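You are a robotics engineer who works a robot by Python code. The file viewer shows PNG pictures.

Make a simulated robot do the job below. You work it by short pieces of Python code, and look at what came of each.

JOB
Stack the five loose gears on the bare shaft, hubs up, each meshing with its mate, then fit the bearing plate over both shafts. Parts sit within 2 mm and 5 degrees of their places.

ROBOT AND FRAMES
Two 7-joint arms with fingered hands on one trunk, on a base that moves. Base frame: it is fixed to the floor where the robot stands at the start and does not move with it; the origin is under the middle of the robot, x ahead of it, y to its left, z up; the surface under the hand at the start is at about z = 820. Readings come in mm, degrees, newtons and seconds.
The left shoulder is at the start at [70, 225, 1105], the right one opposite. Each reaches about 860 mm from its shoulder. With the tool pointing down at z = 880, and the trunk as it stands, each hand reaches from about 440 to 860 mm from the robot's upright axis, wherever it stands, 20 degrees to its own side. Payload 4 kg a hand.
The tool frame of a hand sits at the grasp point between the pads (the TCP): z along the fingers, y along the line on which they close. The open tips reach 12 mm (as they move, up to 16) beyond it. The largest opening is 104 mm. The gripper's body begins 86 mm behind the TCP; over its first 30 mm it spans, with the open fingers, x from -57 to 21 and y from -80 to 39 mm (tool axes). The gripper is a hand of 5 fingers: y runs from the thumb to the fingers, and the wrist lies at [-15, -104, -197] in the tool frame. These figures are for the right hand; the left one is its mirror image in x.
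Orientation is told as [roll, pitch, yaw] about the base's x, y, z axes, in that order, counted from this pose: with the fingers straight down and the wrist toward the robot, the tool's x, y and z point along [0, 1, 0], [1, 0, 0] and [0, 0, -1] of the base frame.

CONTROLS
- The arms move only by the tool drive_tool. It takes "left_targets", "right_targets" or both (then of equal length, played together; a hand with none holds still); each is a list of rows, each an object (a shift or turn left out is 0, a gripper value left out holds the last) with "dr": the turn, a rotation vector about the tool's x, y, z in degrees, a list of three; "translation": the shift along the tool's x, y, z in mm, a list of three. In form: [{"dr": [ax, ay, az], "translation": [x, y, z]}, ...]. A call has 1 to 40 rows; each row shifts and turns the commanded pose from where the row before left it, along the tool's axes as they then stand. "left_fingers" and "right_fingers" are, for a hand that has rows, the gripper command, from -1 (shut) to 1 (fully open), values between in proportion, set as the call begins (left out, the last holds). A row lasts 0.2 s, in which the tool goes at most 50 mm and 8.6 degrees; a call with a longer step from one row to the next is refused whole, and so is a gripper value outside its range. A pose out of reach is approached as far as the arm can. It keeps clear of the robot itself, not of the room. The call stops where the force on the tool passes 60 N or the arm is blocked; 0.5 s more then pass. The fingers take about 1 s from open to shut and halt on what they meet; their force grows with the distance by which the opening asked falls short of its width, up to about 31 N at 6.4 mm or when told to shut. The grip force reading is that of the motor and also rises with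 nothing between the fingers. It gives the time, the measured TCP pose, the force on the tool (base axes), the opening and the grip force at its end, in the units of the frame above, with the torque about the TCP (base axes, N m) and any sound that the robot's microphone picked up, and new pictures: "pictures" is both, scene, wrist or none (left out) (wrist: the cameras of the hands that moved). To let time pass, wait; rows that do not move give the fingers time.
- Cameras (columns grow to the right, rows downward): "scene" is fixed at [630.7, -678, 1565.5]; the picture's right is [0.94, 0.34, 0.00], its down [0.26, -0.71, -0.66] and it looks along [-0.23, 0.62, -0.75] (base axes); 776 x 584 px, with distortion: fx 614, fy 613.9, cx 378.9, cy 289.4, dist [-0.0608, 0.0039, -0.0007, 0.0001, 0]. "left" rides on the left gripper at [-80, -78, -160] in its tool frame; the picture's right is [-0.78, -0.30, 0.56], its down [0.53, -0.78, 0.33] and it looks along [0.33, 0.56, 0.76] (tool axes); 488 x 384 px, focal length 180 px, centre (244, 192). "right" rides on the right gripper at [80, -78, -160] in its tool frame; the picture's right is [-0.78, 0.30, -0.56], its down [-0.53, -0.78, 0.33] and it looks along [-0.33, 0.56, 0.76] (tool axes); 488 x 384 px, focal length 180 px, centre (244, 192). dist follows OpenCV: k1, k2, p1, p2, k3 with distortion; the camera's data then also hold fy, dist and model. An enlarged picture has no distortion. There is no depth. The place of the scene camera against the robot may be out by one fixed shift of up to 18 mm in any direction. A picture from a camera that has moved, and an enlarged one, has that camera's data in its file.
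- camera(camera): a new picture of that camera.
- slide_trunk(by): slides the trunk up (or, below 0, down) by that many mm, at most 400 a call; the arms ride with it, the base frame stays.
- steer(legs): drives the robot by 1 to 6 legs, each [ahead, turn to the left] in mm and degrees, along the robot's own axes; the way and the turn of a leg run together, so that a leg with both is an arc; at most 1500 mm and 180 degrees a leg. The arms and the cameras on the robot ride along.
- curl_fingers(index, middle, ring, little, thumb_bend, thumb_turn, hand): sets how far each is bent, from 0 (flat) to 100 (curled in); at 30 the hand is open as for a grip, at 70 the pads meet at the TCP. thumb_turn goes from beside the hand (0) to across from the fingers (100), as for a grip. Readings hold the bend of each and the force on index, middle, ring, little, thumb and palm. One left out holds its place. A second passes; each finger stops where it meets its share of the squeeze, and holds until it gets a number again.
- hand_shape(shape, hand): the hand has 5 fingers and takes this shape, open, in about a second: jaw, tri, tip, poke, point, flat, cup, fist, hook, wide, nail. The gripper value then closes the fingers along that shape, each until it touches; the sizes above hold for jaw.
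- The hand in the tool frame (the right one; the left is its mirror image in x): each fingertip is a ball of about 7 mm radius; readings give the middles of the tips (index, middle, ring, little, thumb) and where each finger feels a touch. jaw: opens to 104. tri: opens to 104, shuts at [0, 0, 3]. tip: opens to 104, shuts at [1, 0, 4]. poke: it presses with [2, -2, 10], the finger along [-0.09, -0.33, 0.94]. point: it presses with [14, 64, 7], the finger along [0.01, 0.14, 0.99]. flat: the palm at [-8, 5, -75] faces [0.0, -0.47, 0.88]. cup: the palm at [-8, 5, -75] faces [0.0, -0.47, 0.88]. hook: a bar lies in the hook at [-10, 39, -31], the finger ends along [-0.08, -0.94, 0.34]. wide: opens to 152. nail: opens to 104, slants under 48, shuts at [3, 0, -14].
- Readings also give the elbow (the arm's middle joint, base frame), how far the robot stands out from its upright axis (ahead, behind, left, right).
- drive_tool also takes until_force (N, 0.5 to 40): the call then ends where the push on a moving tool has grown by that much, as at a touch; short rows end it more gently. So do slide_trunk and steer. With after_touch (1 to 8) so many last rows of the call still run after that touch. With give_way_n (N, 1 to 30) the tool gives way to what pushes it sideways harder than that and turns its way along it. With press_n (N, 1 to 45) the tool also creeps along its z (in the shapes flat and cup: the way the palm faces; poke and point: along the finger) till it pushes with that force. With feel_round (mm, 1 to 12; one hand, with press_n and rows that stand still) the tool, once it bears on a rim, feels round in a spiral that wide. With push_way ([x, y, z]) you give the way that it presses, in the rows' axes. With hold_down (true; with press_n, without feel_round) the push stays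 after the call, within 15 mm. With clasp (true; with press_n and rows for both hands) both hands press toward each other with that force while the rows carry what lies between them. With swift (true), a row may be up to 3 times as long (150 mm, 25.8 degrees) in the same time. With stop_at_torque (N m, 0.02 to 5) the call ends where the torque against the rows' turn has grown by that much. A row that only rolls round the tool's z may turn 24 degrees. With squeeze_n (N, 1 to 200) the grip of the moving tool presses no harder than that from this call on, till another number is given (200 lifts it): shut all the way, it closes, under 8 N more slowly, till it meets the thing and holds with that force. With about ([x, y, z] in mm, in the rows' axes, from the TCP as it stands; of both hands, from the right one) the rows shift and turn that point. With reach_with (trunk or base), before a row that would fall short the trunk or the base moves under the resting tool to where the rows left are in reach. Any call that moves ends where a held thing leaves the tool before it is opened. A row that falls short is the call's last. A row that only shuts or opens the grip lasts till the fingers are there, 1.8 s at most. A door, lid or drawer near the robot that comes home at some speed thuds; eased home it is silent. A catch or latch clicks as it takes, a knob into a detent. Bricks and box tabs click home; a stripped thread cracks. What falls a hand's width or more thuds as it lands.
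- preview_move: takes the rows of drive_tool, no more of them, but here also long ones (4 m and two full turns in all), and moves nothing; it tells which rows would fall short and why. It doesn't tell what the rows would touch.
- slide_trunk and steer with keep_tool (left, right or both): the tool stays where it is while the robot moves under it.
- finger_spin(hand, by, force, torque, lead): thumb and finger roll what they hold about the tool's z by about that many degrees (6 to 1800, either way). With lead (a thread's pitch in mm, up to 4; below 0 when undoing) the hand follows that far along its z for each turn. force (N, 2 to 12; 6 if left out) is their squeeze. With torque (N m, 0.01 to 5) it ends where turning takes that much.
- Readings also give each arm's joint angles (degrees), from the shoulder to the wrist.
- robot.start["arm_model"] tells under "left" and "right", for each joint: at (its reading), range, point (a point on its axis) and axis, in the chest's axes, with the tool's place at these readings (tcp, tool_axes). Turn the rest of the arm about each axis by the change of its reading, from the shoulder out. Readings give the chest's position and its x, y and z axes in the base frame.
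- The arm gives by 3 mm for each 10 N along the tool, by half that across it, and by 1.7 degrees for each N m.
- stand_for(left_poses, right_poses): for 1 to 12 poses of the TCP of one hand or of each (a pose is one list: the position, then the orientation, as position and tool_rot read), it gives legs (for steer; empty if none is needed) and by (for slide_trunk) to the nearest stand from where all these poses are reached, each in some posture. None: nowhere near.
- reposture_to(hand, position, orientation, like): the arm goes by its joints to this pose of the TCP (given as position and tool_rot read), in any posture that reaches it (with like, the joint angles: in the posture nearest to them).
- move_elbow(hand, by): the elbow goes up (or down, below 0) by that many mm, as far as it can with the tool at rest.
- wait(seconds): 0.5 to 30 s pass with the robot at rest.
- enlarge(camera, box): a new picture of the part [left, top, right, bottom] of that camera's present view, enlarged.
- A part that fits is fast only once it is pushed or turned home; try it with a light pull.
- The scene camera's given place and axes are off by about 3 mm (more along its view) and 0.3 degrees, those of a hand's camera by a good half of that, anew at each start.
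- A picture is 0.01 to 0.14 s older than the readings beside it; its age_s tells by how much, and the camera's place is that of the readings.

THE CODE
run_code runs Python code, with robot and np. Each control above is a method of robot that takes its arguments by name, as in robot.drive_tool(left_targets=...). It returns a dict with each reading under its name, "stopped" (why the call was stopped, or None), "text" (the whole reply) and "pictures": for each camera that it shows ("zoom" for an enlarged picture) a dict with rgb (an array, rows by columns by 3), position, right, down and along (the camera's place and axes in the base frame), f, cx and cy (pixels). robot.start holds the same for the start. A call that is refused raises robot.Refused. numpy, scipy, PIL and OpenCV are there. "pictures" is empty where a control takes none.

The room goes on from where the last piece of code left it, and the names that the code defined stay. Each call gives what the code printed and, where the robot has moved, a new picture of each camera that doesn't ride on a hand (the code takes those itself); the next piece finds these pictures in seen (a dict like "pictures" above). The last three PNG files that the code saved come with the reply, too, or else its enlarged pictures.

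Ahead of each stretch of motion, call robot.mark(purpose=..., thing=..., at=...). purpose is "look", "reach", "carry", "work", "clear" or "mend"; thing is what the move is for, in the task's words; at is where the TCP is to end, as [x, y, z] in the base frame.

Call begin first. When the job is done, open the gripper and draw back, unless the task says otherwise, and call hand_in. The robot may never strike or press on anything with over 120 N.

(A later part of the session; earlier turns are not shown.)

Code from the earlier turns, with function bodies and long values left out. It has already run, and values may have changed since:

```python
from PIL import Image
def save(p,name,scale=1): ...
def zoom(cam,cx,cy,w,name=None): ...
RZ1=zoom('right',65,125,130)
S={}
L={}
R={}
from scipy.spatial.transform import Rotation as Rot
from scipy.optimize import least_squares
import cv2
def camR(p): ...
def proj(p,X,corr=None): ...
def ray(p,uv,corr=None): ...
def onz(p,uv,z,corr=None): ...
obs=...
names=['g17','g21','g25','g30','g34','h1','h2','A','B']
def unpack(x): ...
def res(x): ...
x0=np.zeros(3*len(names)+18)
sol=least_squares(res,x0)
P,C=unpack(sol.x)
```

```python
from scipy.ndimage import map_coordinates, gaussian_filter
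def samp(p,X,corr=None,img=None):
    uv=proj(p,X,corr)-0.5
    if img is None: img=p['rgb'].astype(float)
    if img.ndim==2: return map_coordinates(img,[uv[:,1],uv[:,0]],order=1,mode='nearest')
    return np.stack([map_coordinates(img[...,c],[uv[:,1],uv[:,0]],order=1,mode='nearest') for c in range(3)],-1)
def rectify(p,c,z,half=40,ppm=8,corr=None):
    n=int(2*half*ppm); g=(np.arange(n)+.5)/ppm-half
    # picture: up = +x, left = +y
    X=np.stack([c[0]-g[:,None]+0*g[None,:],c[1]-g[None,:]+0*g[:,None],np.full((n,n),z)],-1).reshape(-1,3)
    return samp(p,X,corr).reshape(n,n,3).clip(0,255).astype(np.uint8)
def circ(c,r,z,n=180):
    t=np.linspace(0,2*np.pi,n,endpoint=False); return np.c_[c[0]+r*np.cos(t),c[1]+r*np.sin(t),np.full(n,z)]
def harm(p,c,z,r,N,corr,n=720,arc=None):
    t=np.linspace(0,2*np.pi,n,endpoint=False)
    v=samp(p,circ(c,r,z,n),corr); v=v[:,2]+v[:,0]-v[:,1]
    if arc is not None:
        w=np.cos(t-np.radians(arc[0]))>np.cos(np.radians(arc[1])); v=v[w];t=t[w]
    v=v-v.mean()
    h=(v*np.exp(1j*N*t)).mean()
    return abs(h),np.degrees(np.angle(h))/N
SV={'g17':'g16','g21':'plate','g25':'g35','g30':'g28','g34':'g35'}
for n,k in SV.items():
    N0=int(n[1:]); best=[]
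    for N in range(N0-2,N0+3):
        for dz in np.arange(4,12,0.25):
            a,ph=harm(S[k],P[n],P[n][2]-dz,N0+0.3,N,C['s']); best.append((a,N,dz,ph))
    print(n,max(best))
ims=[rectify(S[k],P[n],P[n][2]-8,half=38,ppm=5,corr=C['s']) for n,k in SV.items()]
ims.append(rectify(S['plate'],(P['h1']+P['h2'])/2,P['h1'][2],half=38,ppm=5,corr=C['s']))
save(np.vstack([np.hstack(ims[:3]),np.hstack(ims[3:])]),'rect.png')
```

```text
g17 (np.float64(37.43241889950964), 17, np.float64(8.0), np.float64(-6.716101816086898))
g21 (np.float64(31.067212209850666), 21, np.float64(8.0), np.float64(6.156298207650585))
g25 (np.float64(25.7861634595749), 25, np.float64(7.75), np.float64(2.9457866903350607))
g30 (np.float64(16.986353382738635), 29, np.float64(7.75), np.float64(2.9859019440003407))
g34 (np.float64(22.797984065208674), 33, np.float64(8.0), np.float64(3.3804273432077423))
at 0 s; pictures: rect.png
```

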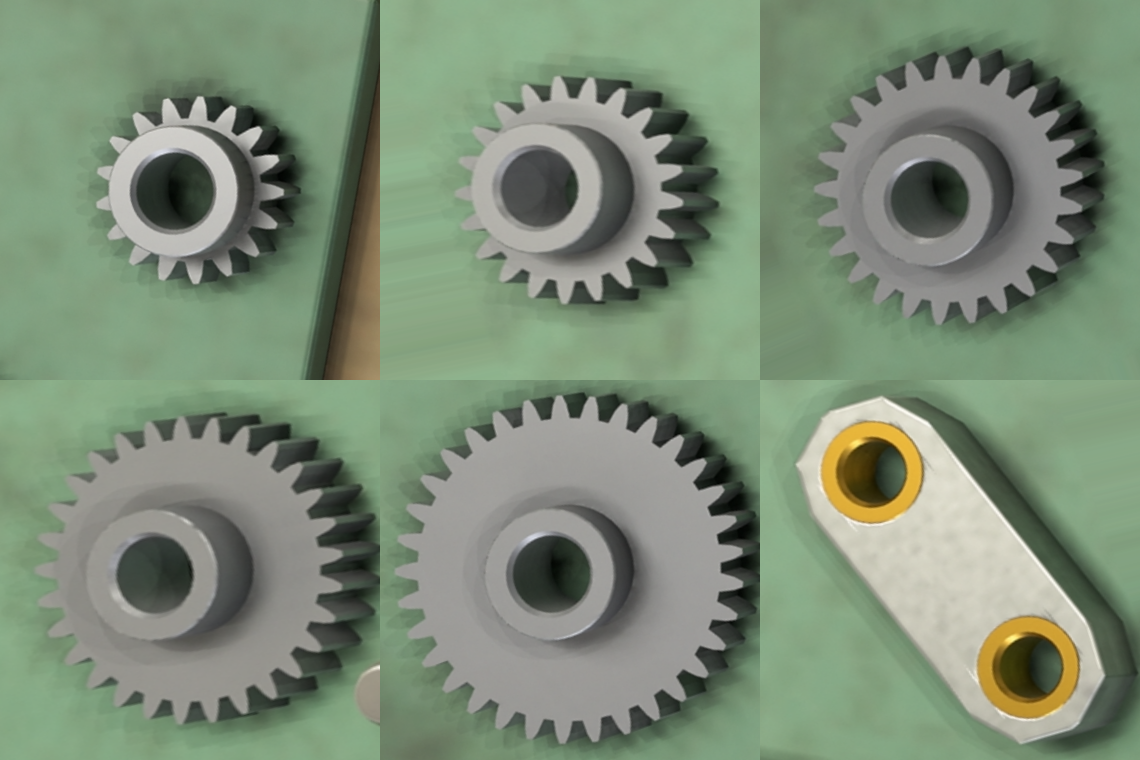

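```python
G={17:P['g17'].copy(),21:P['g21'].copy(),25:P['g25'].copy(),29:P['g30'].copy(),33:P['g34'].copy()}
def gearline(c,z,N,ph):
    pts=[]
    for i in range(N):
        a=np.radians(ph)+2*np.pi*i/N
        for r,w in [(N-2.5,1.9),(N,1.4),(N+2,0.55),(N+2,-0.55),(N,-1.4),(N-2.5,-1.9)]:
            b=a-w/r; pts.append([c[0]+r*np.cos(b),c[1]+r*np.sin(b),z])
    return np.array(pts)
def overlay(p,curves,corr=None,s=2,crop=None):
    im=np.array(Image.fromarray(p['rgb']).resize((int(p['rgb'].shape[1]*s),int(p['rgb'].shape[0]*s)),Image.LANCZOS))
    cols=[(255,0,0),(0,90,255),(255,255,0),(255,0,255),(0,255,255),(255,128,0)]
    for i,cv in enumerate(curves):
        uv=(proj(p,cv,corr)*s-0.5)*16
        cv2.polylines(im,[uv.astype(np.int32).reshape(-1,1,2)],True,cols[i%6],1,cv2.LINE_AA,4)
    if crop: im=im[crop[1]:crop[3],crop[0]:crop[2]]
    return im
A=P['A'].copy();B=P['B'].copy()
# fixed stack
for i,N in enumerate([33,29,25,21,17]):
    best=[]
    for z in np.arange(850,935,0.25):
        a,ph=harm(S['box'],B,z,N+0.5,N,C['s'],n=1440,arc=(-50,50)); best.append((round(a,1),z,round(ph,2)))
    best.sort(reverse=True); print(N,best[:3])
cur=[circ(A,5,947.3),circ(A,6,946.3),circ(A,6,934),circ(A,7,933),circ(A,7,844),circ(A,15,844),circ(A,15,838),circ(B,5,947.4),circ(B,13,934),circ(B,13,926)]
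save(overlay(S['box'],cur,C['s'],2,(300,0,1300,1168)),'o1.png')
cur=[circ(G[17],13,850.2),circ(G[17],13,842.2),circ(G[17],7.5,849.2),circ(G[17],7.5,833.2),gearline(G[17],842.2,17,-6.7),gearline(G[17],832.2,17,-6.7)]
save(overlay(S['g16'],cur,C['s'],4,(1100,750,1950,1650)),'o2.png')
```

```text
33 [(np.float64(21.2), np.float64(856.75), np.float64(3.05)), (np.float64(21.1), np.float64(856.5), np.float64(3.21)), (np.float64(21.0), np.float64(857.0), np.float64(2.88))]
29 [(np.float64(22.7), np.float64(873.5), np.float64(5.22)), (np.float64(22.6), np.float64(873.25), np.float64(5.4)), (np.float64(22.5), np.float64(873.75), np.float64(5.05))]
25 [(np.float64(24.7), np.float64(890.5), np.float64(-6.64)), (np.float64(24.5), np.float64(890.25), np.float64(-6.43)), (np.float64(24.4), np.float64(890.75), np.float64(-6.83))]
21 [(np.float64(26.5), np.float64(907.5), np.float64(-5.79)), (np.float64(26.4), np.float64(907.25), np.float64(-5.53)), (np.float64(26.1), np.float64(907.75), np.float64(-6.07))]
17 [(np.float64(27.4), np.float64(924.25), np.float64(-4.16)), (np.float64(27.3), np.float64(924.5), np.float64(-4.5)), (np.float64(27.0), np.float64(924.75), np.float64(-4.86))]
at 0 s; pictures: o1.png, o2.png
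```

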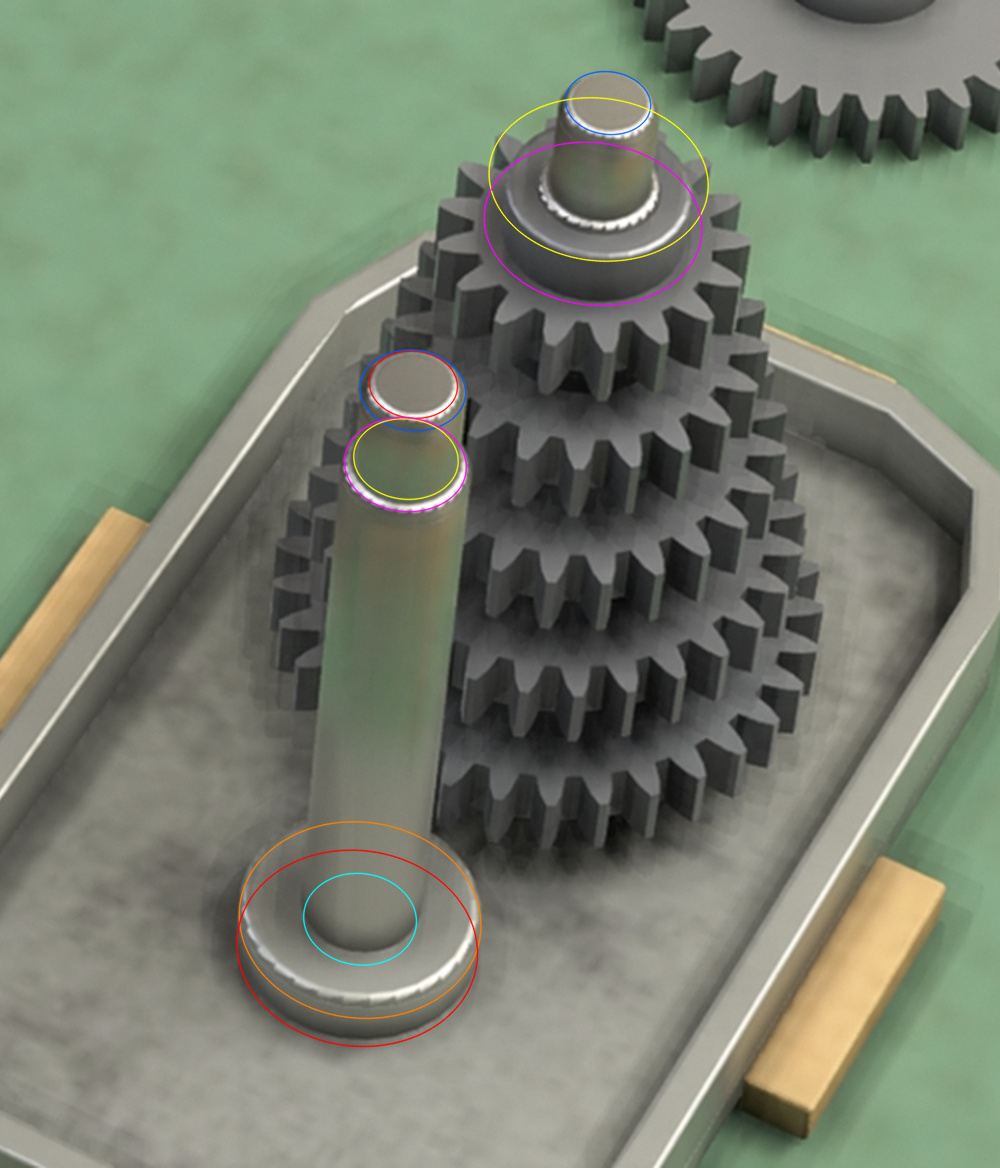

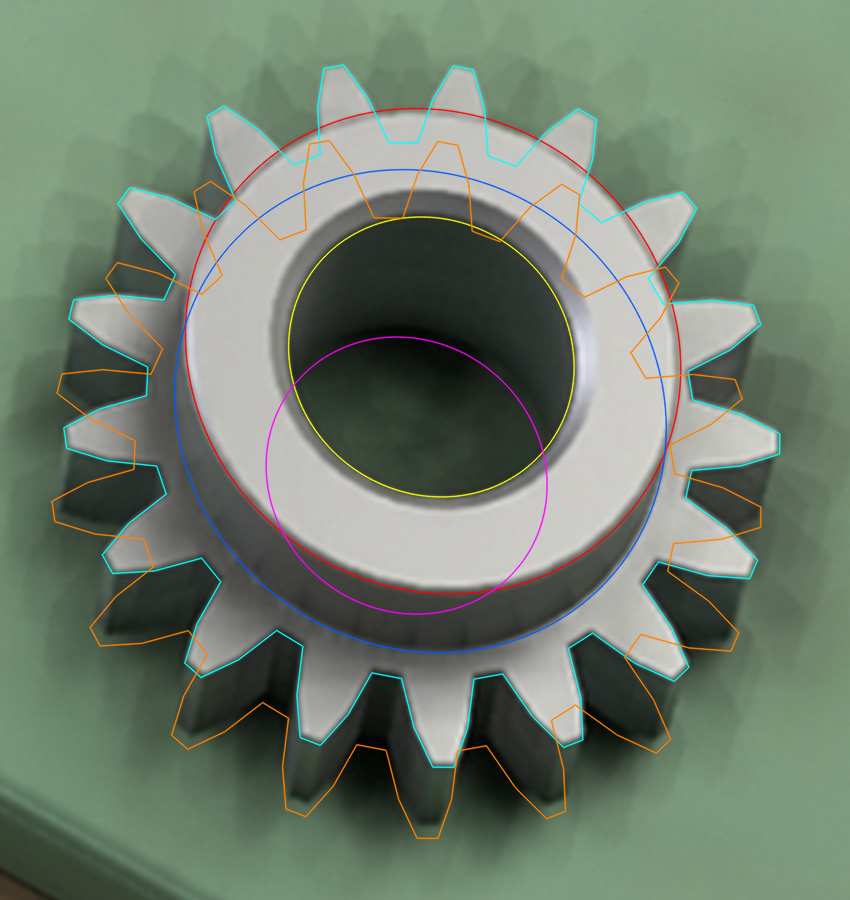

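```python
a=zoom('scene',250,360,130,'a.png')
b=zoom('scene',560,85,200,'b.png')
c=zoom('right',265,230,170); save(c,'c.png',2)
```

```text
at 0 s; pictures: a.png, b.png, c.png
```

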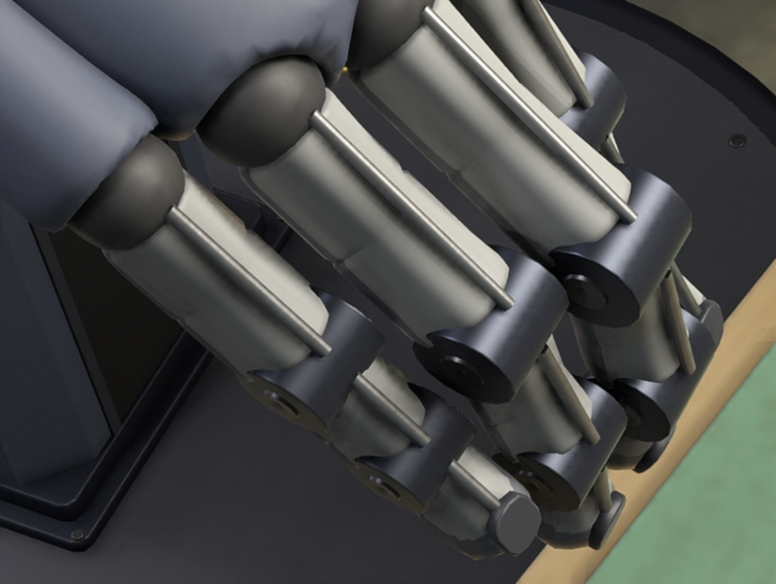

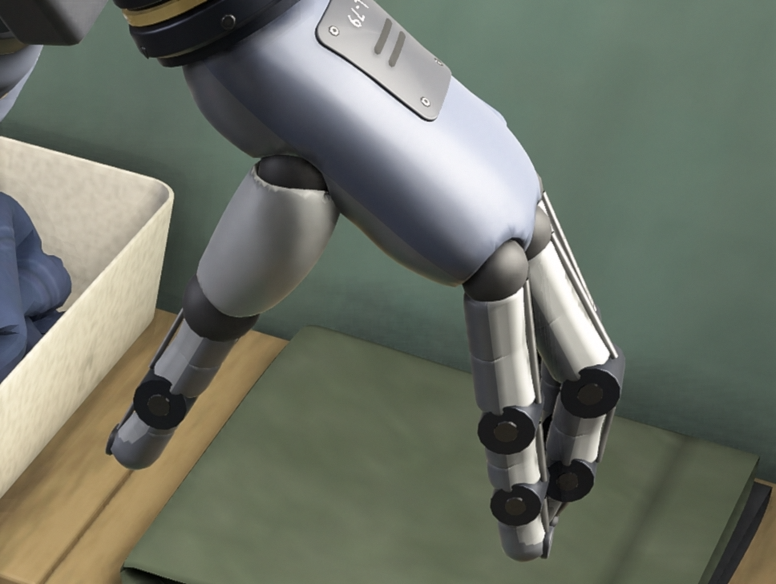

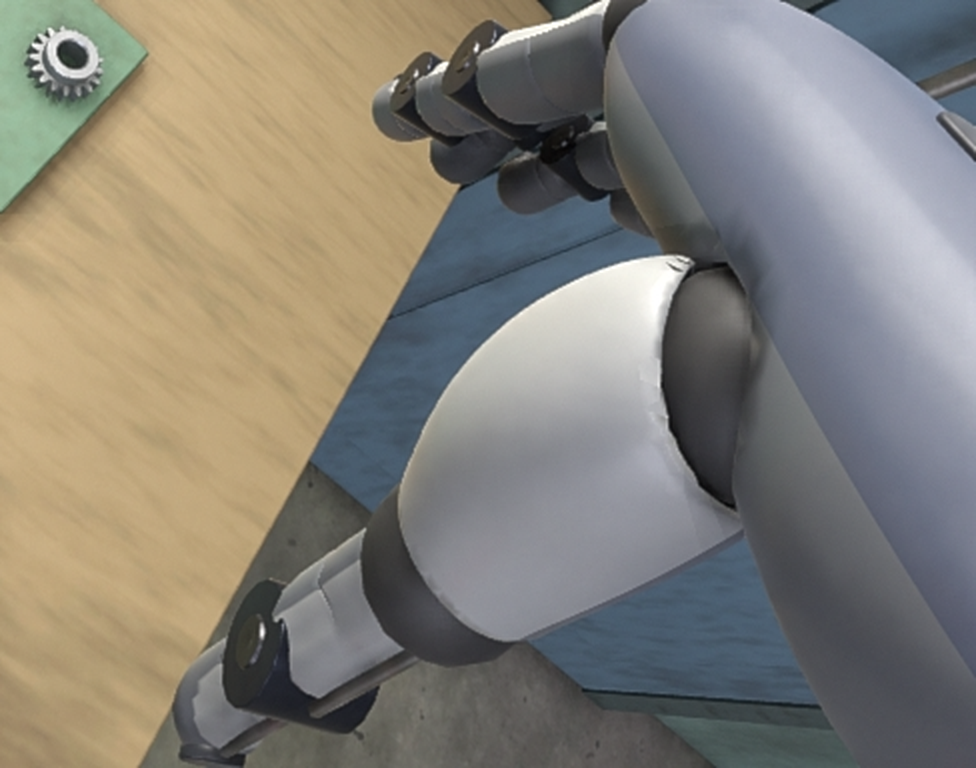

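```python
R0m=np.array([[0,1,0],[1,0,0],[0,0,-1.]]).T
def toolR(rpy): return Rot.from_euler('xyz',rpy,degrees=True).as_matrix()@R0m
st=robot.start
Tl=toolR(st['left_tool_rot']);pl=np.array(st['left_position'])
def tl(X): return pl+np.atleast_2d(X)@Tl.T
cur=[tl(circ((0,0),6,z)) for z in (0,-50,-75,-90,-100)]+[tl(circ((0,-15),6,-90))]
for t in st['left_fingertips']: cur.append(tl(circ(t,7,t[2])))
save(overlay(b,cur,C['s'],1.6),'o1.png')
# rectified onto plane x=0 of the left tool
g1=np.arange(-110,90,0.2);g2=np.arange(-150,25,0.2)
X=np.stack([np.full((len(g2),len(g1)),-3.),g1[None,:]+0*g2[:,None],g2[:,None]+0*g1[None,:]],-1).reshape(-1,3)
im=samp(b,tl(X),C['s']).reshape(len(g2),len(g1),3).astype(np.uint8).copy()
for y in range(-100,90,20): cv2.line(im,(int((y+110)*5),0),(int((y+110)*5),im.shape[0]),(255,0,0) if y==0 else (255,255,0),1)
for z in range(-140,25,20): cv2.line(im,(0,int((z+150)*5)),(im.shape[1],int((z+150)*5)),(255,0,0) if z==0 else (255,255,0),1)
save(im,'o2.png')
```

```text
at 0 s; pictures: o1.png, o2.png
```

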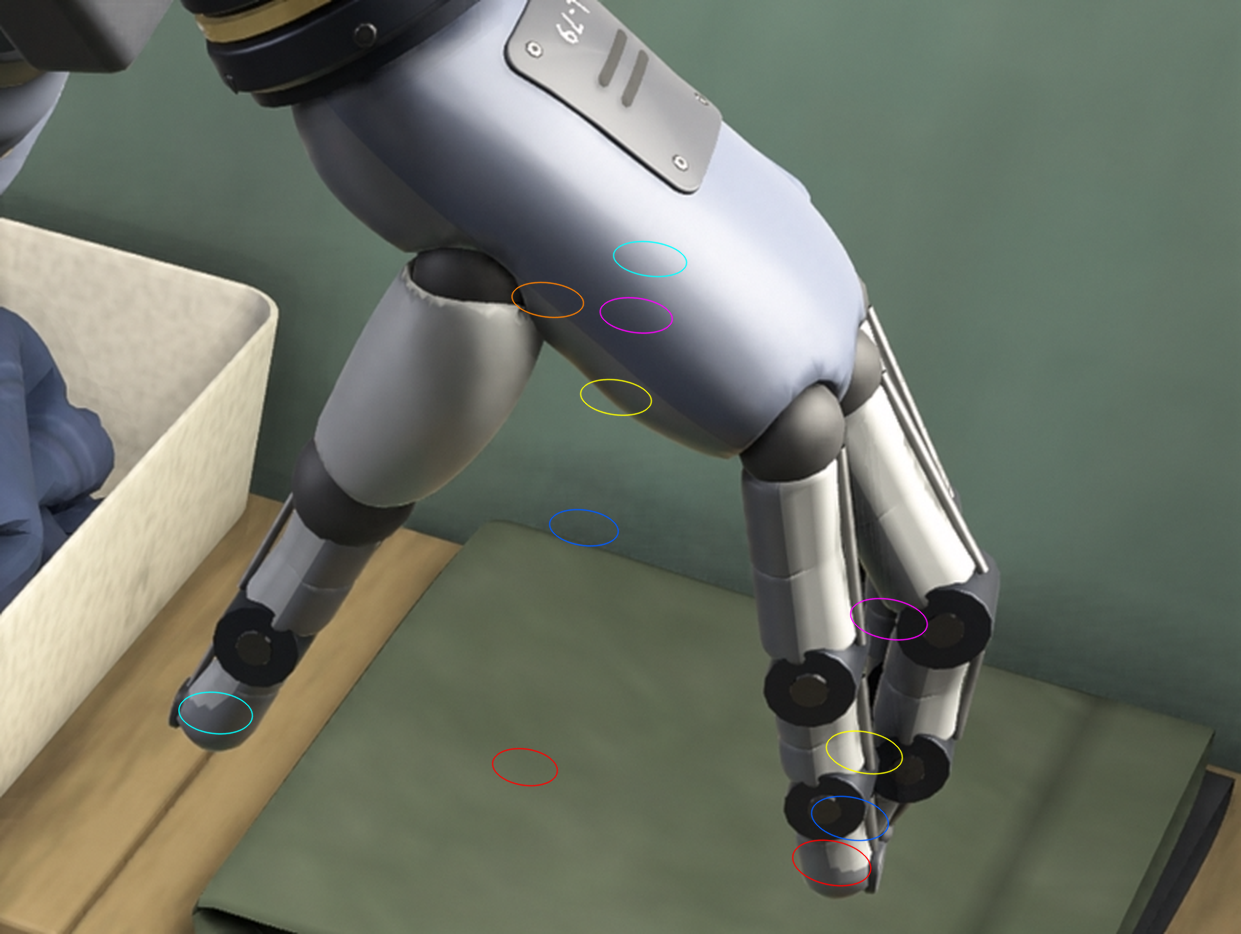

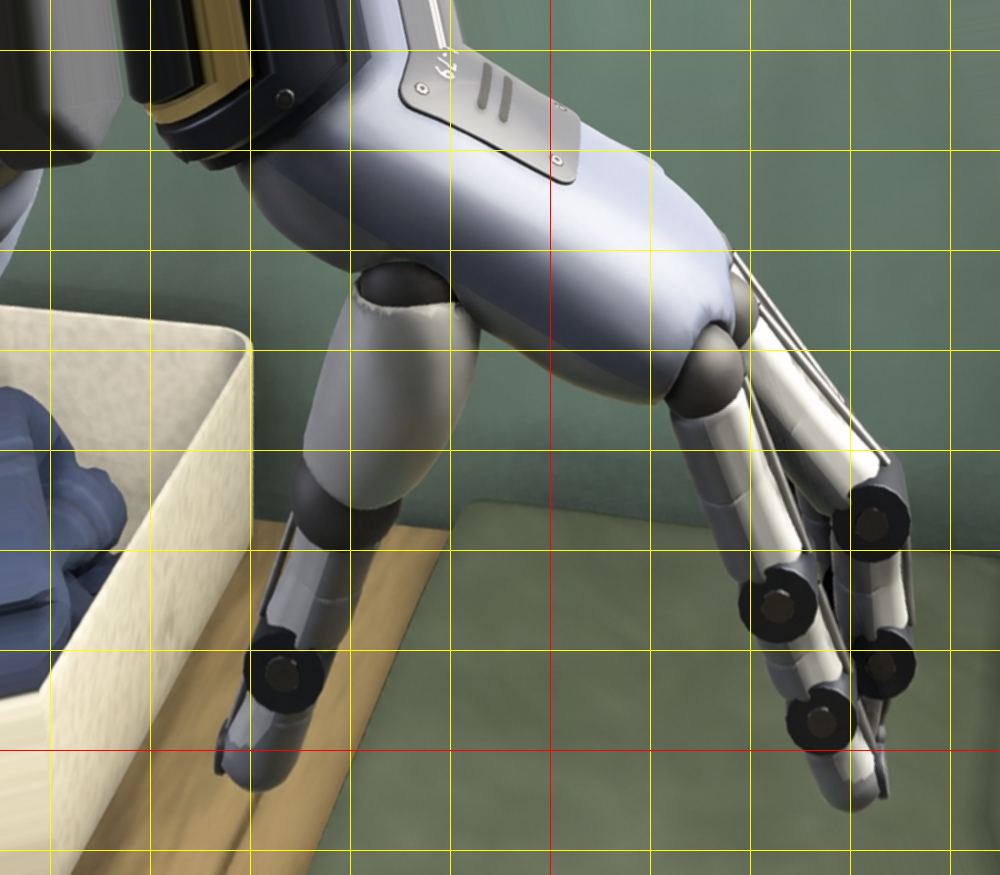

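```python
from scipy.interpolate import CubicSpline, PchipInterpolator
from scipy.spatial.transform import Slerp
last=robot.start
def pose(r=None,h='right'):
    r=r or last
    return np.array(r[h+'_position'],float),toolR(r[h+'_tool_rot'])
def rows_from(p0,R0,poses):
    rows=[];p=p0;Rm=R0
    for q,Q in poses:
        rows.append({'translation':[float(v) for v in Rm.T@(q-p)],'dr':[float(v) for v in np.degrees(Rot.from_matrix(Rm.T@Q).as_rotvec())]})
        p,Rm=q,Q
    return rows
p0,Rr=pose()
tests={'17':([607,-365,857],-10),'A':([514,-146,985],-10),'Alow':([514,-146,870],-10),'21':([659,-43,857],-10),'25':([440,-272,857],-10),'29':([530,36,857],-10),'33':([538,-305,857],-10),'pl':([616,-185,848],-51)}
for k,(q,y) in tests.items():
    r=robot.preview_move(right_targets=rows_from(p0,Rr,[(np.array([q[0],q[1],1000.]),toolR([0,0,y])),(np.array(q,float),toolR([0,0,y]))]))
    print(k,r['text'])
ZT={33:856.5,29:873.5,25:890.5,21:907.5,17:924.5}
dirBA=np.degrees(np.arctan2(*(A-B)[[1,0]]));print(dirBA)
for N,z in ZT.items():
    a1,ph=harm(S['box'],B,z,N+0.5,N,C['s'],n=1440,arc=(-55,35))
    a2,ph2=harm(L['box'],B,z,N+0.5,N,C['l'],n=1440,arc=(-60,50))
    pit=360/N
    print(N,round(a1,1),round(ph,2),round(((dirBA-ph)/pit)%1,3),'|',round(a2,1),round(ph2,2),round(((dirBA-ph2)/pit)%1,3))
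cur=[gearline(B,z,N,dirBA+180/N) for N,z in ZT.items()]
save(overlay(S['box'],cur,C['s'],3,(800,50,1750,1350)),'o1.png')
```

```text
17 every row is in reach
right fingertips at the last pose, as now bent (base frame): [[665.0, -369.0, 855.0], [663.0, -386.0, 854.0], [660.0, -403.0, 858.0], [656.0, -417.0, 877.0], [549.0, -355.0, 856.0]]
A every row is in reach
right fingertips at the last pose, as now bent (base frame): [[572.0, -150.0, 983.0], [570.0, -167.0, 982.0], [567.0, -184.0, 986.0], [563.0, -198.0, 1005.0], [456.0, -135.0, 984.0]]
Alow every row is in reach
right fingertips at the last pose, as now bent (base frame): [[572.0, -150.0, 868.0], [570.0, -167.0, 867.0], [567.0, -184.0, 871.0], [563.0, -198.0, 890.0], [456.0, -135.0, 869.0]]
21 right hand would fall short: row 1, 2 (row 1: joint 1, 2 at its end (1 is at the shoulder); short by 104.0 mm and 2.0 degrees; another posture of the arm reaches the last pose; with reach_with the robot looks for a place from which the rows are in reach)
right fingertips at the last pose, as now bent (base frame): [[717.0, -47.0, 855.0], [715.0, -64.0, 854.0], [712.0, -81.0, 858.0], [708.0, -95.0, 877.0], [601.0, -33.0, 856.0]]
25 every row is in reach
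right fingertips at the last pose, as now bent (base frame): [[498.0, -276.0, 855.0], [496.0, -293.0, 854.0], [493.0, -310.0, 858.0], [489.0, -324.0, 877.0], [382.0, -261.0, 856.0]]
29 right hand would fall short: row 1, 2 (row 1: joint 1, 2 at its end (1 is at the shoulder); short by 130.0 mm and 3.0 degrees; another posture of the arm reaches the last pose; with reach_with the robot looks for a place from which the rows are in reach)
right fingertips at the last pose, as now bent (base frame): [[588.0, 32.0, 855.0], [586.0, 15.0, 854.0], [583.0, -2.0, 858.0], [579.0, -16.0, 877.0], [472.0, 47.0, 856.0]]
33 every row is in reach
right fingertips at the last pose, as now bent (base frame): [[596.0, -309.0, 855.0], [594.0, -326.0, 854.0], [591.0, -343.0, 858.0], [587.0, -357.0, 877.0], [480.0, -294.0, 856.0]]
pl right hand would fall short: row 1, 2 (row 1: joint 1, 2 at its end (1 is at the shoulder); short by 26.0 mm and 4.0 degrees; another posture of the arm reaches the last pose; with reach_with the robot looks for a place from which the rows are in reach)
right fingertips at the last pose, as now bent (base frame): [[657.0, -226.0, 846.0], [645.0, -238.0, 845.0], [632.0, -248.0, 849.0], [619.0, -256.0, 868.0], [579.0, -139.0, 847.0]]
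-100.12132928427485
33 22.4 3.35 0.515 | 8.7 3.73 0.48
29 24.0 5.22 0.514 | 10.8 5.56 0.487
25 26.5 -6.69 0.511 | 9.8 -6.28 0.484
21 28.5 -5.75 0.495 | 10.5 -5.66 0.49
17 28.0 -4.52 0.486 | 14.0 -4.46 0.483
at 0 s; pictures: scene, o1.png
```

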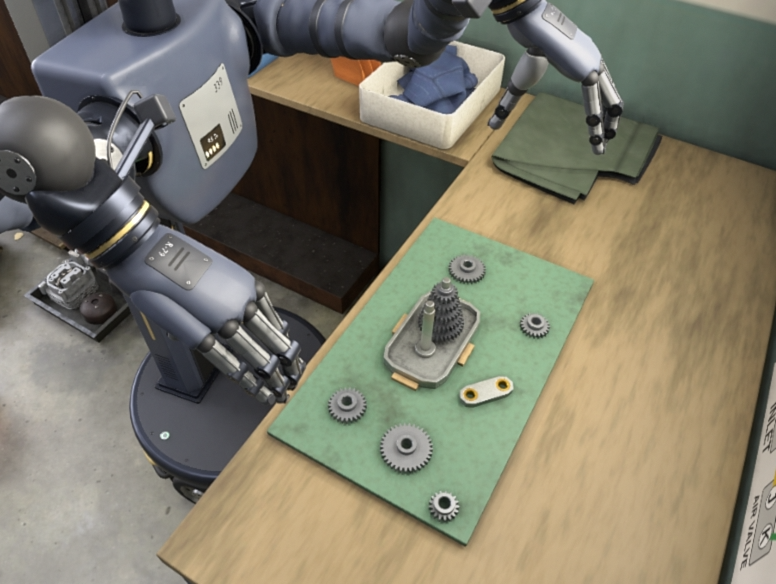

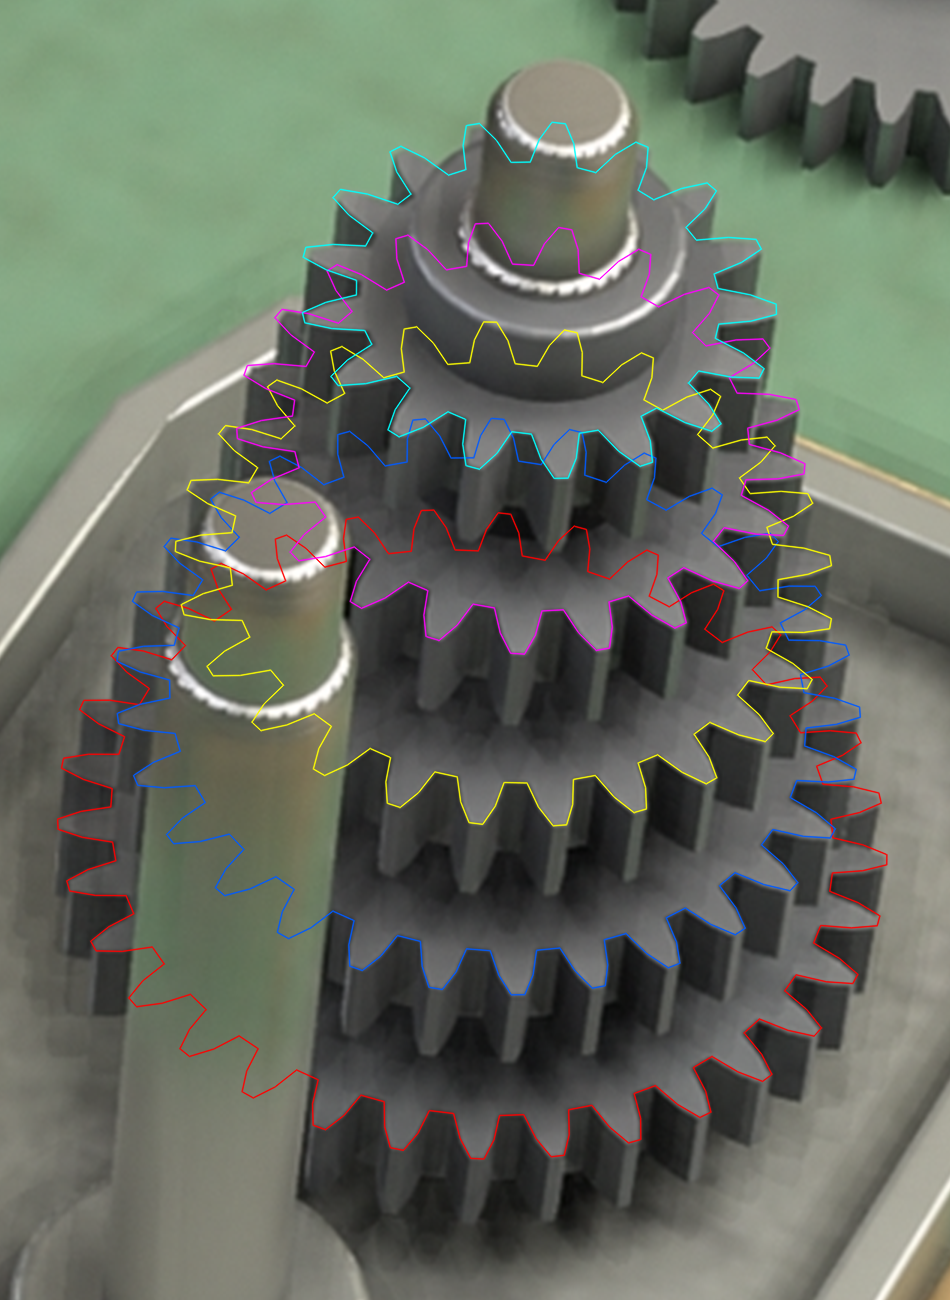

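```python
def prev(wps):
    p0,Rr=pose()
    r=robot.preview_move(right_targets=rows_from(p0,Rr,[(np.array(w[:3],float),toolR([0,0,w[3]])) for w in wps]))
    return r['text'].split('\n')[0]
pre=[(607,-365,900,-10),(607,-365,857,-10),(514,-146,985,-10),(514,-146,870,-10),(514,-146,985,-10)]
for y in (-10,5,20,35,50):
    print('21',y,prev(pre+[(659,-43,920,y),(659,-43,857,y),(659,-43,920,y),(514,-146,985,-10)]))
    print('29',y,prev(pre+[(530,36,985,y),(530,36,857,y),(530,36,985,y),(514,-146,985,-10)]))
print('pl',prev(pre+[(616,-185,920,-51),(616,-185,848,-51),(616,-185,920,-51),(518,-122,985,-10)]))
print(robot.stand_for(right_poses=[[607,-365,857,0,0,-10],[514,-146,985,0,0,-10],[514,-146,870,0,0,-10],[659,-43,857,0,0,10],[530,36,857,0,0,20],[616,-185,848,0,0,-51]])['text'])
```

```text
21 -10 right hand would fall short: row 6, 7, 8, 9 (row 6: joint 1, 2 at its end (1 is at the shoulder); short by 126.0 mm and 0.0 degrees; another posture of the arm reaches the last pose; with reach_with the robot looks for a place from which the rows are in reach)
29 -10 right hand would fall short: row 6, 7, 8, 9 (row 6: joint 1, 2 at its end (1 is at the shoulder); short by 130.0 mm and 0.0 degrees; another posture of the arm reaches the last pose; with reach_with the robot looks for a place from which the rows are in reach)
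21 5 right hand would fall short: row 6, 7, 8, 9 (row 6: joint 1, 2 at its end (1 is at the shoulder); short by 115.0 mm and 9.0 degrees; another posture of the arm reaches the last pose; with reach_with the robot looks for a place from which the rows are in reach)
29 5 right hand would fall short: row 6, 7, 8, 9 (row 6: joint 1, 2 at its end (1 is at the shoulder); short by 121.0 mm and 10.0 degrees; another posture of the arm reaches the last pose; with reach_with the robot looks for a place from which the rows are in reach)
21 20 right hand would fall short: row 6, 7, 8, 9 (row 6: joint 1, 2 at its end (1 is at the shoulder); short by 101.0 mm and 16.0 degrees; another posture of the arm reaches the last pose; with reach_with the robot looks for a place from which the rows are in reach)
29 20 right hand would fall short: row 6, 7, 8, 9 (row 6: joint 1, 2 at its end (1 is at the shoulder); short by 108.0 mm and 18.0 degrees; another posture of the arm reaches the last pose; with reach_with the robot looks for a place from which the rows are in reach)
21 35 right hand would fall short: row 6, 7, 8, 9 (row 6: joint 1, 2 at its end (1 is at the shoulder); short by 86.0 mm and 20.0 degrees; another posture of the arm reaches the last pose; with reach_with the robot looks for a place from which the rows are in reach)
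29 35 right hand would fall short: row 6, 7, 8, 9 (row 6: joint 1, 2 at its end (1 is at the shoulder); short by 91.0 mm and 22.0 degrees; another posture of the arm reaches the last pose; with reach_with the robot looks for a place from which the rows are in reach)
21 50 right hand would fall short: row 6, 7, 8, 9 (row 6: joint 1, 2 at its end (1 is at the shoulder); short by 77.0 mm and 24.0 degrees; another posture of the arm reaches the last pose; with reach_with the robot looks for a place from which the rows are in reach)
29 50 right hand would fall short: row 6, 7, 8, 9 (row 6: joint 1, 2 at its end (1 is at the shoulder); short by 75.0 mm and 24.0 degrees; another posture of the arm reaches the last pose; with reach_with the robot looks for a place from which the rows are in reach)
pl right hand would fall short: row 6, 7, 8, 9 (row 6: joint 1, 2 at its end (1 is at the shoulder); short by 52.0 mm and 16.0 degrees; another posture of the arm reaches the last pose; with reach_with the robot looks for a place from which the rows are in reach)
legs: []
by: 0.0
at 0 s; pictures: scene
```

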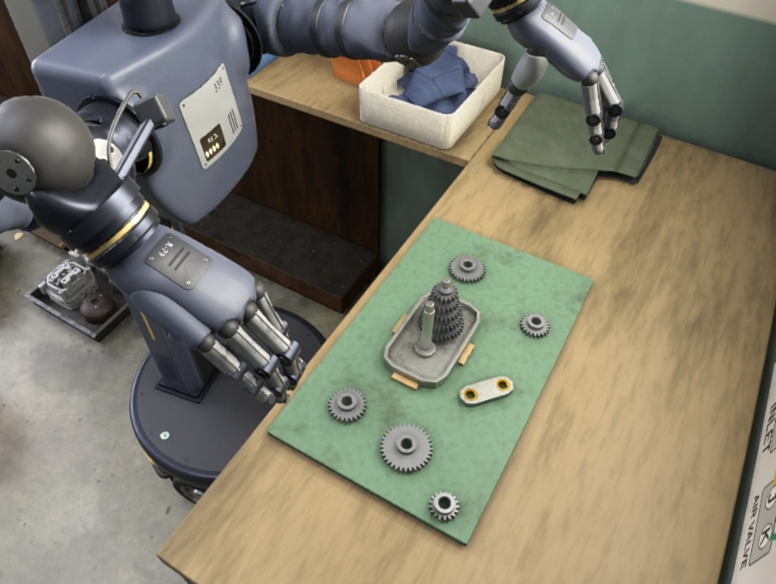

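```python
AM=robot.start['arm_model']
def fk(q,h='right',chest=np.array([-0.2,-0.6,1104.2]),allpts=False):
    m=AM[h]; Rm=np.eye(3); t=np.zeros(3); pts=[]
    for i in range(7):
        ax=np.array(m['axis'][i]);ax=ax/np.linalg.norm(ax);pt=np.array(m['point'][i])
        pts.append(Rm@pt+t+chest)
        Ri=Rot.from_rotvec(ax*np.radians(q[i]-m['at'][i])).as_matrix()
        t=t+Rm@(pt-Ri@pt); Rm=Rm@Ri
    p=Rm@np.array(m['tcp'])+t+chest; T=Rm@np.array(m['tool_axes']).T
    return (p,T,np.array(pts)) if allpts else (p,T)
rg=np.array(AM['right']['range'])
def ik(p,T,q0,w=0.02,qref=None,chest=np.array([-0.2,-0.6,1104.2])):
    qref=q0 if qref is None else qref
    def f(q):
        a,b=fk(q,chest=chest); return np.r_[a-p,np.degrees(Rot.from_matrix(b@T.T).as_rotvec())*3,w*(q-qref)]
    s=least_squares(f,np.clip(q0,rg[:,0]+.1,rg[:,1]-.1),bounds=(rg[:,0],rg[:,1]))
    return s.x,np.linalg.norm(s.fun[:6])
rng=np.random.default_rng(0)
for name,w in [('17',(607,-365,900,-10)),('A',(514,-146,985,-10)),('Alow',(514,-146,870,-10)),('21',(659,-43,857,5)),('29',(530,36,857,10)),('pl',(616,-185,848,-51)),('25',(440,-272,857,-10))]:
    sols=[]
    for i in range(30):
        q,e=ik(np.array(w[:3],float),toolR([0,0,w[3]]),rng.uniform(rg[:,0],rg[:,1]),w=0.002)
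        if e<0.5: sols.append((np.min(np.minimum(q-rg[:,0],rg[:,1]-q)),q))
    sols.sort(key=lambda s:-s[0])
    print(name)
    for m,q in sols[:7]: print('  ',round(m),q.round(0),fk(q,allpts=True)[2][3].round(0))
```

```text
17
   43 [  93.   64.  -95.   97. -117.   62. -129.] [ 231. -514. 1110.]
   40 [ 63.  60. -54.  97.  54. -75.  42.] [ 233. -504. 1033.]
   35 [  65.   61.  -57.   97. -126.   74. -137.] [ 233. -506. 1039.]
   33 [ 107.   62. -114.   97. -113.   55. -126.] [ 233. -510. 1147.]
   25 [ 113.   61. -122.   97. -111.   52. -124.] [ 234. -506. 1163.]
   22 [  45.   47.  -24.   97. -139.   88. -150.] [ 245. -461.  953.]
   15 [  39.   26.    0.   97.   20. -100.   10.] [ 273. -369.  887.]
A
   25 [ 125.   40. -116.  119.   74.  -73.   91.] [ 292. -422. 1250.]
   25 [ 120.   41. -110.  119.   72.  -77.   90.] [ 298. -429. 1229.]
   25 [ 126.   39. -117.  119. -105.   72.  -88.] [ 290. -420. 1255.]
   25 [110.  43. -98. 119.  68. -85.  87.] [ 310. -437. 1188.]
   22 [ 99.  43. -85. 119.  64. -93.  84.] [ 320. -438. 1144.]
   18 [ 136.   34. -129.  119.   79.  -63.   94.] [ 274. -398. 1298.]
   17 [ 92.  43. -77. 119.  61. -98.  81.] [ 325. -435. 1116.]
Alow
   23 [  96.   43. -104.  121. -129.   80.  -85.] [ 324. -436. 1125.]
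   23 [  79.   44.  -85.  121. -135.   90.  -94.] [ 317. -439. 1058.]
   23 [ 81.  44. -87. 121.  46. -89.  87.] [ 318. -440. 1066.]
   19 [ 116.   35. -128.  121.   57.  -65.  106.] [ 326. -402. 1217.]
   9 [ 124.   29. -138.  121.   59.  -57.  112.] [ 323. -373. 1257.]
   6 [  43.   28.  -41.  121.   22. -109.   57.] [ 283. -370.  897.]
   5 [  42.   27.  -40.  121. -159.  110. -124.] [ 281. -366.  893.]
21
   33 [ 100.   18. -114.   81. -114.   53. -108.] [ 386. -308. 1151.]
   32 [ 63.  15. -56.  81.  31. -83.  45.] [ 362. -292.  965.]
   31 [ 61.  13. -53.  81.  29. -84.  43.] [ 359. -286.  957.]
   30 [ 59.  12. -50.  81.  26. -85.  41.] [ 355. -278.  947.]
   26 [ 52.   5. -36.  81.  15. -89.  31.] [ 340. -240.  914.]
   26 [ 51.   4. -35.  81.  14. -89.  30.] [ 338. -235.  911.]
   20 [ 108.   13. -127.   81.   74.  -44.   76.] [ 383. -285. 1191.]
29
   39 [  93.   16. -103.  103.   53.  -72.   87.] [ 392. -298. 1120.]
   38 [  97.   15. -107.  103. -125.   69.  -91.] [ 391. -293. 1139.]
   27 [ 109.   10. -120.  103.   61.  -58.   97.] [ 383. -267. 1201.]
   26 [ 110.   10. -121.  103. -118.   57.  -82.] [ 382. -263. 1207.]
   23 [ 112.    8. -124.  103.   63.  -55.   99.] [ 379. -257. 1216.]
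   20 [ 61.  13. -66. 103.  30. -95.  62.] [ 358. -282.  954.]
   17 [ 118.    4. -130.  103. -115.   48.  -77.] [ 368. -234. 1246.]
pl
   29 [ 102.   25. -118.   89.   67.  -83.  119.] [ 371. -349. 1159.]
   25 [  94.   28. -107.   89. -120.   90.  -65.] [ 370. -363. 1121.]
   23 [  92.   28. -104.   89. -122.   92.  -66.] [ 369. -365. 1112.]
   13 [  79.   29.  -84.   89.   45. -102.  106.] [ 362. -369. 1049.]
   11 [ 113.   17. -136.   89.   80.  -70.  122.] [ 369. -310. 1216.]
   11 [  75.   29.  -78.   89.   41. -104.  103.] [ 359. -366. 1030.]
   6 [ 115.   14. -141.   89.  -97.   66.  -57.] [ 367. -296. 1229.]
25
   7 [  93.   73. -105.  137. -136.   74.  -97.] [ 184. -536. 1104.]
   7 [  89.   73. -100.  137. -136.   74.  -98.] [ 183. -536. 1098.]
   7 [  80.   74.  -91.  137. -136.   76. -100.] [ 180. -536. 1084.]
   7 [  78.   74.  -88.  137. -136.   77. -101.] [ 179. -536. 1081.]
   7 [  65.   73.  -75.  137. -137.   79. -103.] [ 176. -535. 1062.]
   7 [  98.   73. -111.  137.   45.  -72.   84.] [ 186. -535. 1115.]
   7 [  22.   56.  -23.  137. -144.   96. -123.] [ 158. -494.  934.]
at 0 s; pictures: none, as the robot has not moved
```

```python
PH={17:-6.72,21:6.16,25:2.95,29:2.99,33:3.38}
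dirAB=dirBA+180
def need(N,ph,lo):  # turn that brings a tooth onto the line to the other shaft
    pit=360/N; return (dirAB-ph-lo)%pit+lo
for N in PH: print(N,[round(need(N,PH[N],-180/N)+k*360/N,1) for k in (-2,-1,0,1)])
q0=np.array(last['right_joint angles'])
qh,e=ik(np.array([607,-362.5,915.]),toolR([0,0,-12]),np.array([90,62,-90,97,62,-62,50.]));print(qh,e)
for s in np.linspace(0,1,11):
    p,T,pts=fk(q0+(qh-q0)*s,allpts=True); print(round(s,1),p.round(0),Rot.from_matrix(T@R0m.T).as_euler('xyz',degrees=True).round(0),pts[3].round(0))
```

```text
17 [np.float64(-40.5), np.float64(-19.3), np.float64(1.9), np.float64(23.1)]
21 [np.float64(-29.1), np.float64(-12.0), np.float64(5.1), np.float64(22.3)]
25 [np.float64(-23.9), np.float64(-9.5), np.float64(4.9), np.float64(19.3)]
29 [np.float64(-22.4), np.float64(-10.0), np.float64(2.4), np.float64(14.8)]
33 [np.float64(-21.7), np.float64(-10.8), np.float64(0.1), np.float64(11.0)]
[ 91.07  63.69 -90.04  97.72  62.32 -66.05  51.96] 0.000815616720045773
0.0 [ 402. -416. 1138.] [ 0. -0.  0.] [  19. -525. 1234.]
0.1 [ 414. -441. 1112.] [ 5. -0. -5.] [  23. -537. 1203.]
0.2 [ 429. -457. 1083.] [ 8.  0. -9.] [  33. -546. 1174.]
0.3 [ 448. -463. 1051.] [ 11.   1. -12.] [  48. -552. 1147.]
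0.4 [ 469. -461. 1020.] [ 13.   2. -14.] [  69. -555. 1125.]
0.5 [ 491. -451.  991.] [ 14.   4. -15.] [  93. -555. 1107.]
0.6 [ 515. -435.  966.] [ 13.   4. -15.] [ 120. -552. 1095.]
0.7 [ 539. -416.  945.] [ 12.   4. -15.] [ 149. -546. 1089.]
0.8 [ 562. -397.  929.] [  9.   4. -14.] [ 179. -537. 1089.]
0.9 [ 585. -378.  919.] [  5.   2. -13.] [ 207. -526. 1095.]
1.0 [ 607. -363.  915.] [  0.   0. -12.] [ 234. -512. 1107.]
at 0 s; pictures: none, as the robot has not moved
```

```python
def show(r,extra=()):
    global last
    last=r
    print('t',r['time'],'stopped',r['stopped'])
    for k in ('position','tool_rot','force','wrist_torque','width','grasp_force','finger forces','fingertips','joint angles')+tuple(extra):
        print(' ',k,r.get('right_'+k))
    known={'stopped','text','time','pictures'}
    for l in r['text'].split('\n'):
        if not l.startswith(('left_','right_','time','trunk travel','robot x','stands out','chest')): print('  >',l)
robot.mark(purpose='reach',thing='smallest loose gear (17 teeth)',at=[607,-362.5,865])
r=robot.hand_shape(shape='tri',hand='right'); show(r,('bend',))
r=robot.reposture_to(hand='right',position=[607,-362.5,915],orientation=[0,0,-12],like=[float(v) for v in qh]); show(r,('bend','elbow'))
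print(r['text'])
w=robot.camera(camera='right')['pictures']['right']; save(w,'w.png',2)
```

```text
t 0.9 stopped None
  position [401.9, -416.3, 1137.8]
  tool_rot [0.0, 0.0, 0.0]
  force [0.0, 0.3, -0.2]
  wrist_torque [0.0, -0.03, -0.01]
  width 101.9
  grasp_force 0.1
  finger forces [0.0, 0.0, 0.1, 0.0, 0.0, 0.0]
  fingertips [[8.5, 58.0, 2.8], [-8.8, 59.4, 3.6], [-25.3, -7.6, -50.2], [-37.4, -7.8, -56.1], [0.3, -59.5, 1.2]]
  joint angles [29.7, 114.8, -1.2, 113.7, 109.7, -72.5, 22.0]
  bend [31.0, 30.0, 92.0, 92.0, 30.0, 97.0]
t 3.9 stopped None
  position [606.5, -362.1, 914.5]
  tool_rot [0.0, -0.1, -11.9]
  force [-0.3, 0.1, 0.1]
  wrist_torque [0.0, -0.01, -0.04]
  width 101.9
  grasp_force 0.0
  finger forces [0.1, 0.0, 0.0, 0.0, 0.1, 0.1]
  fingertips [[8.5, 58.0, 2.8], [-8.8, 59.4, 3.6], [-24.9, -7.3, -53.8], [-36.0, -8.9, -61.9], [0.0, -60.3, 2.2]]
  joint angles [85.8, 63.7, -83.7, 97.8, 60.6, -67.7, 51.0]
  bend [31.0, 30.0, 95.0, 96.0, 30.0, 97.0]
  elbow [235.2, -511.7, 1096.6]
time: 3.9
left_position: [608.4, -53.3, 1180.9]
left_tool_rot: [0.0, 0.1, 0.0]
left_force: [0.9, 0.1, 0.6]
left_wrist_torque: [0.01, 0.0, 0.01]
left_width: 103.8
left_grasp_force: 0.0
left_shape: jaw
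left_bend: [30.0, 30.0, 30.0, 30.0, 30.0, 97.0]
left_finger forces: [0.0, 0.0, 0.0, 0.0, 0.0, 0.1]
left_fingertips: [[-6.1, 58.2, 2.9], [11.3, 59.8, 4.2], [28.3, 59.5, 0.6], [42.5, 57.0, -19.1], [-0.6, -59.0, 1.5]]
left_joint angles: [97.4, -10.2, -39.8, 59.5, 31.9, -112.1, 43.1]
left_elbow: [384.4, 153.2, 1164.3]
right_position: [606.5, -362.1, 914.5]
right_tool_rot: [0.0, -0.1, -11.9]
right_force: [-0.3, 0.1, 0.1]
right_wrist_torque: [0.0, -0.01, -0.04]
right_width: 101.9
right_grasp_force: 0.0
right_shape: tri
right_bend: [31.0, 30.0, 95.0, 96.0, 30.0, 97.0]
right_finger forces: [0.1, 0.0, 0.0, 0.0, 0.1, 0.1]
right_fingertips: [[8.5, 58.0, 2.8], [-8.8, 59.4, 3.6], [-24.9, -7.3, -53.8], [-36.0, -8.9, -61.9], [0.0, -60.3, 2.2]]
right_joint angles: [85.8, 63.7, -83.7, 97.8, 60.6, -67.7, 51.0]
right_elbow: [235.2, -511.7, 1096.6]
trunk travel left (down, up): [-600.0, 340.0]
robot x, y, heading: [-3.7, 0.7, -0.1]
stands out: [685.0, 270.0, 308.0, 581.0]
chest position: [-0.2, -1.5, 1107.2]
chest axes: [[1.0, 0.0, -0.0004], [0.0, 1.0, 0.0003], [0.0004, -0.0003, 1.0]]
at 4 s; pictures: scene, w.png
```

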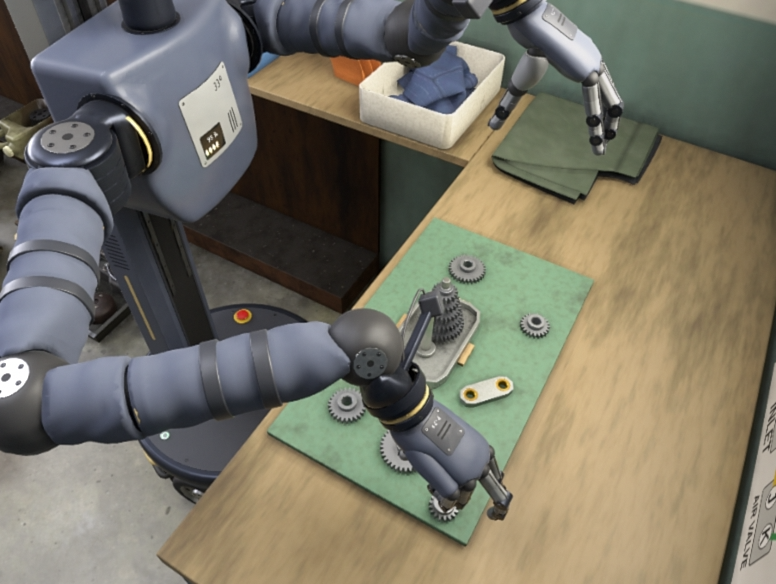

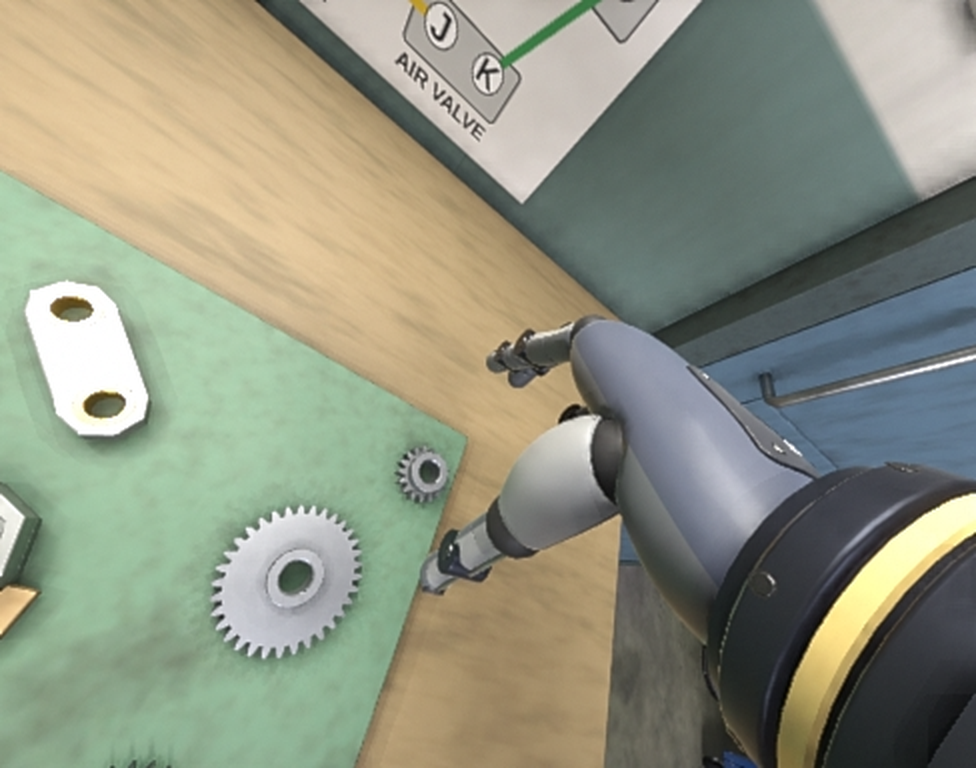

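```python
def zoomat(cam,X,w,ref):
    uv=proj(ref,X)[0]; return zoom(cam,uv[0],uv[1],w)
W1={}
W1['g17']=zoomat('right',G[17],82,w)
W1['g33']=zoomat('right',G[33],100,w)
W1['pl']=zoomat('right',(P['h1']+P['h2'])/2,110,w)
def gcur(c,N,ph): return [circ(c,12.6,c[2]),circ(c,8.5,c[2]),gearline(c,c[2]-8,N,ph)]
save(overlay(W1['g17'],gcur(G[17],17,PH[17]),C['r'],3,(350,200,1100,950)),'o1.png')
save(overlay(W1['g33'],gcur(G[33],33,PH[33]),C['r'],2),'o2.png')
save(overlay(W1['pl'],[circ(P[h],r_,P[h][2]) for h in ('h1','h2') for r_ in (10,7.5)],C['r'],2),'o3.png')
```

```text
at 4 s; pictures: o1.png, o2.png, o3.png
```

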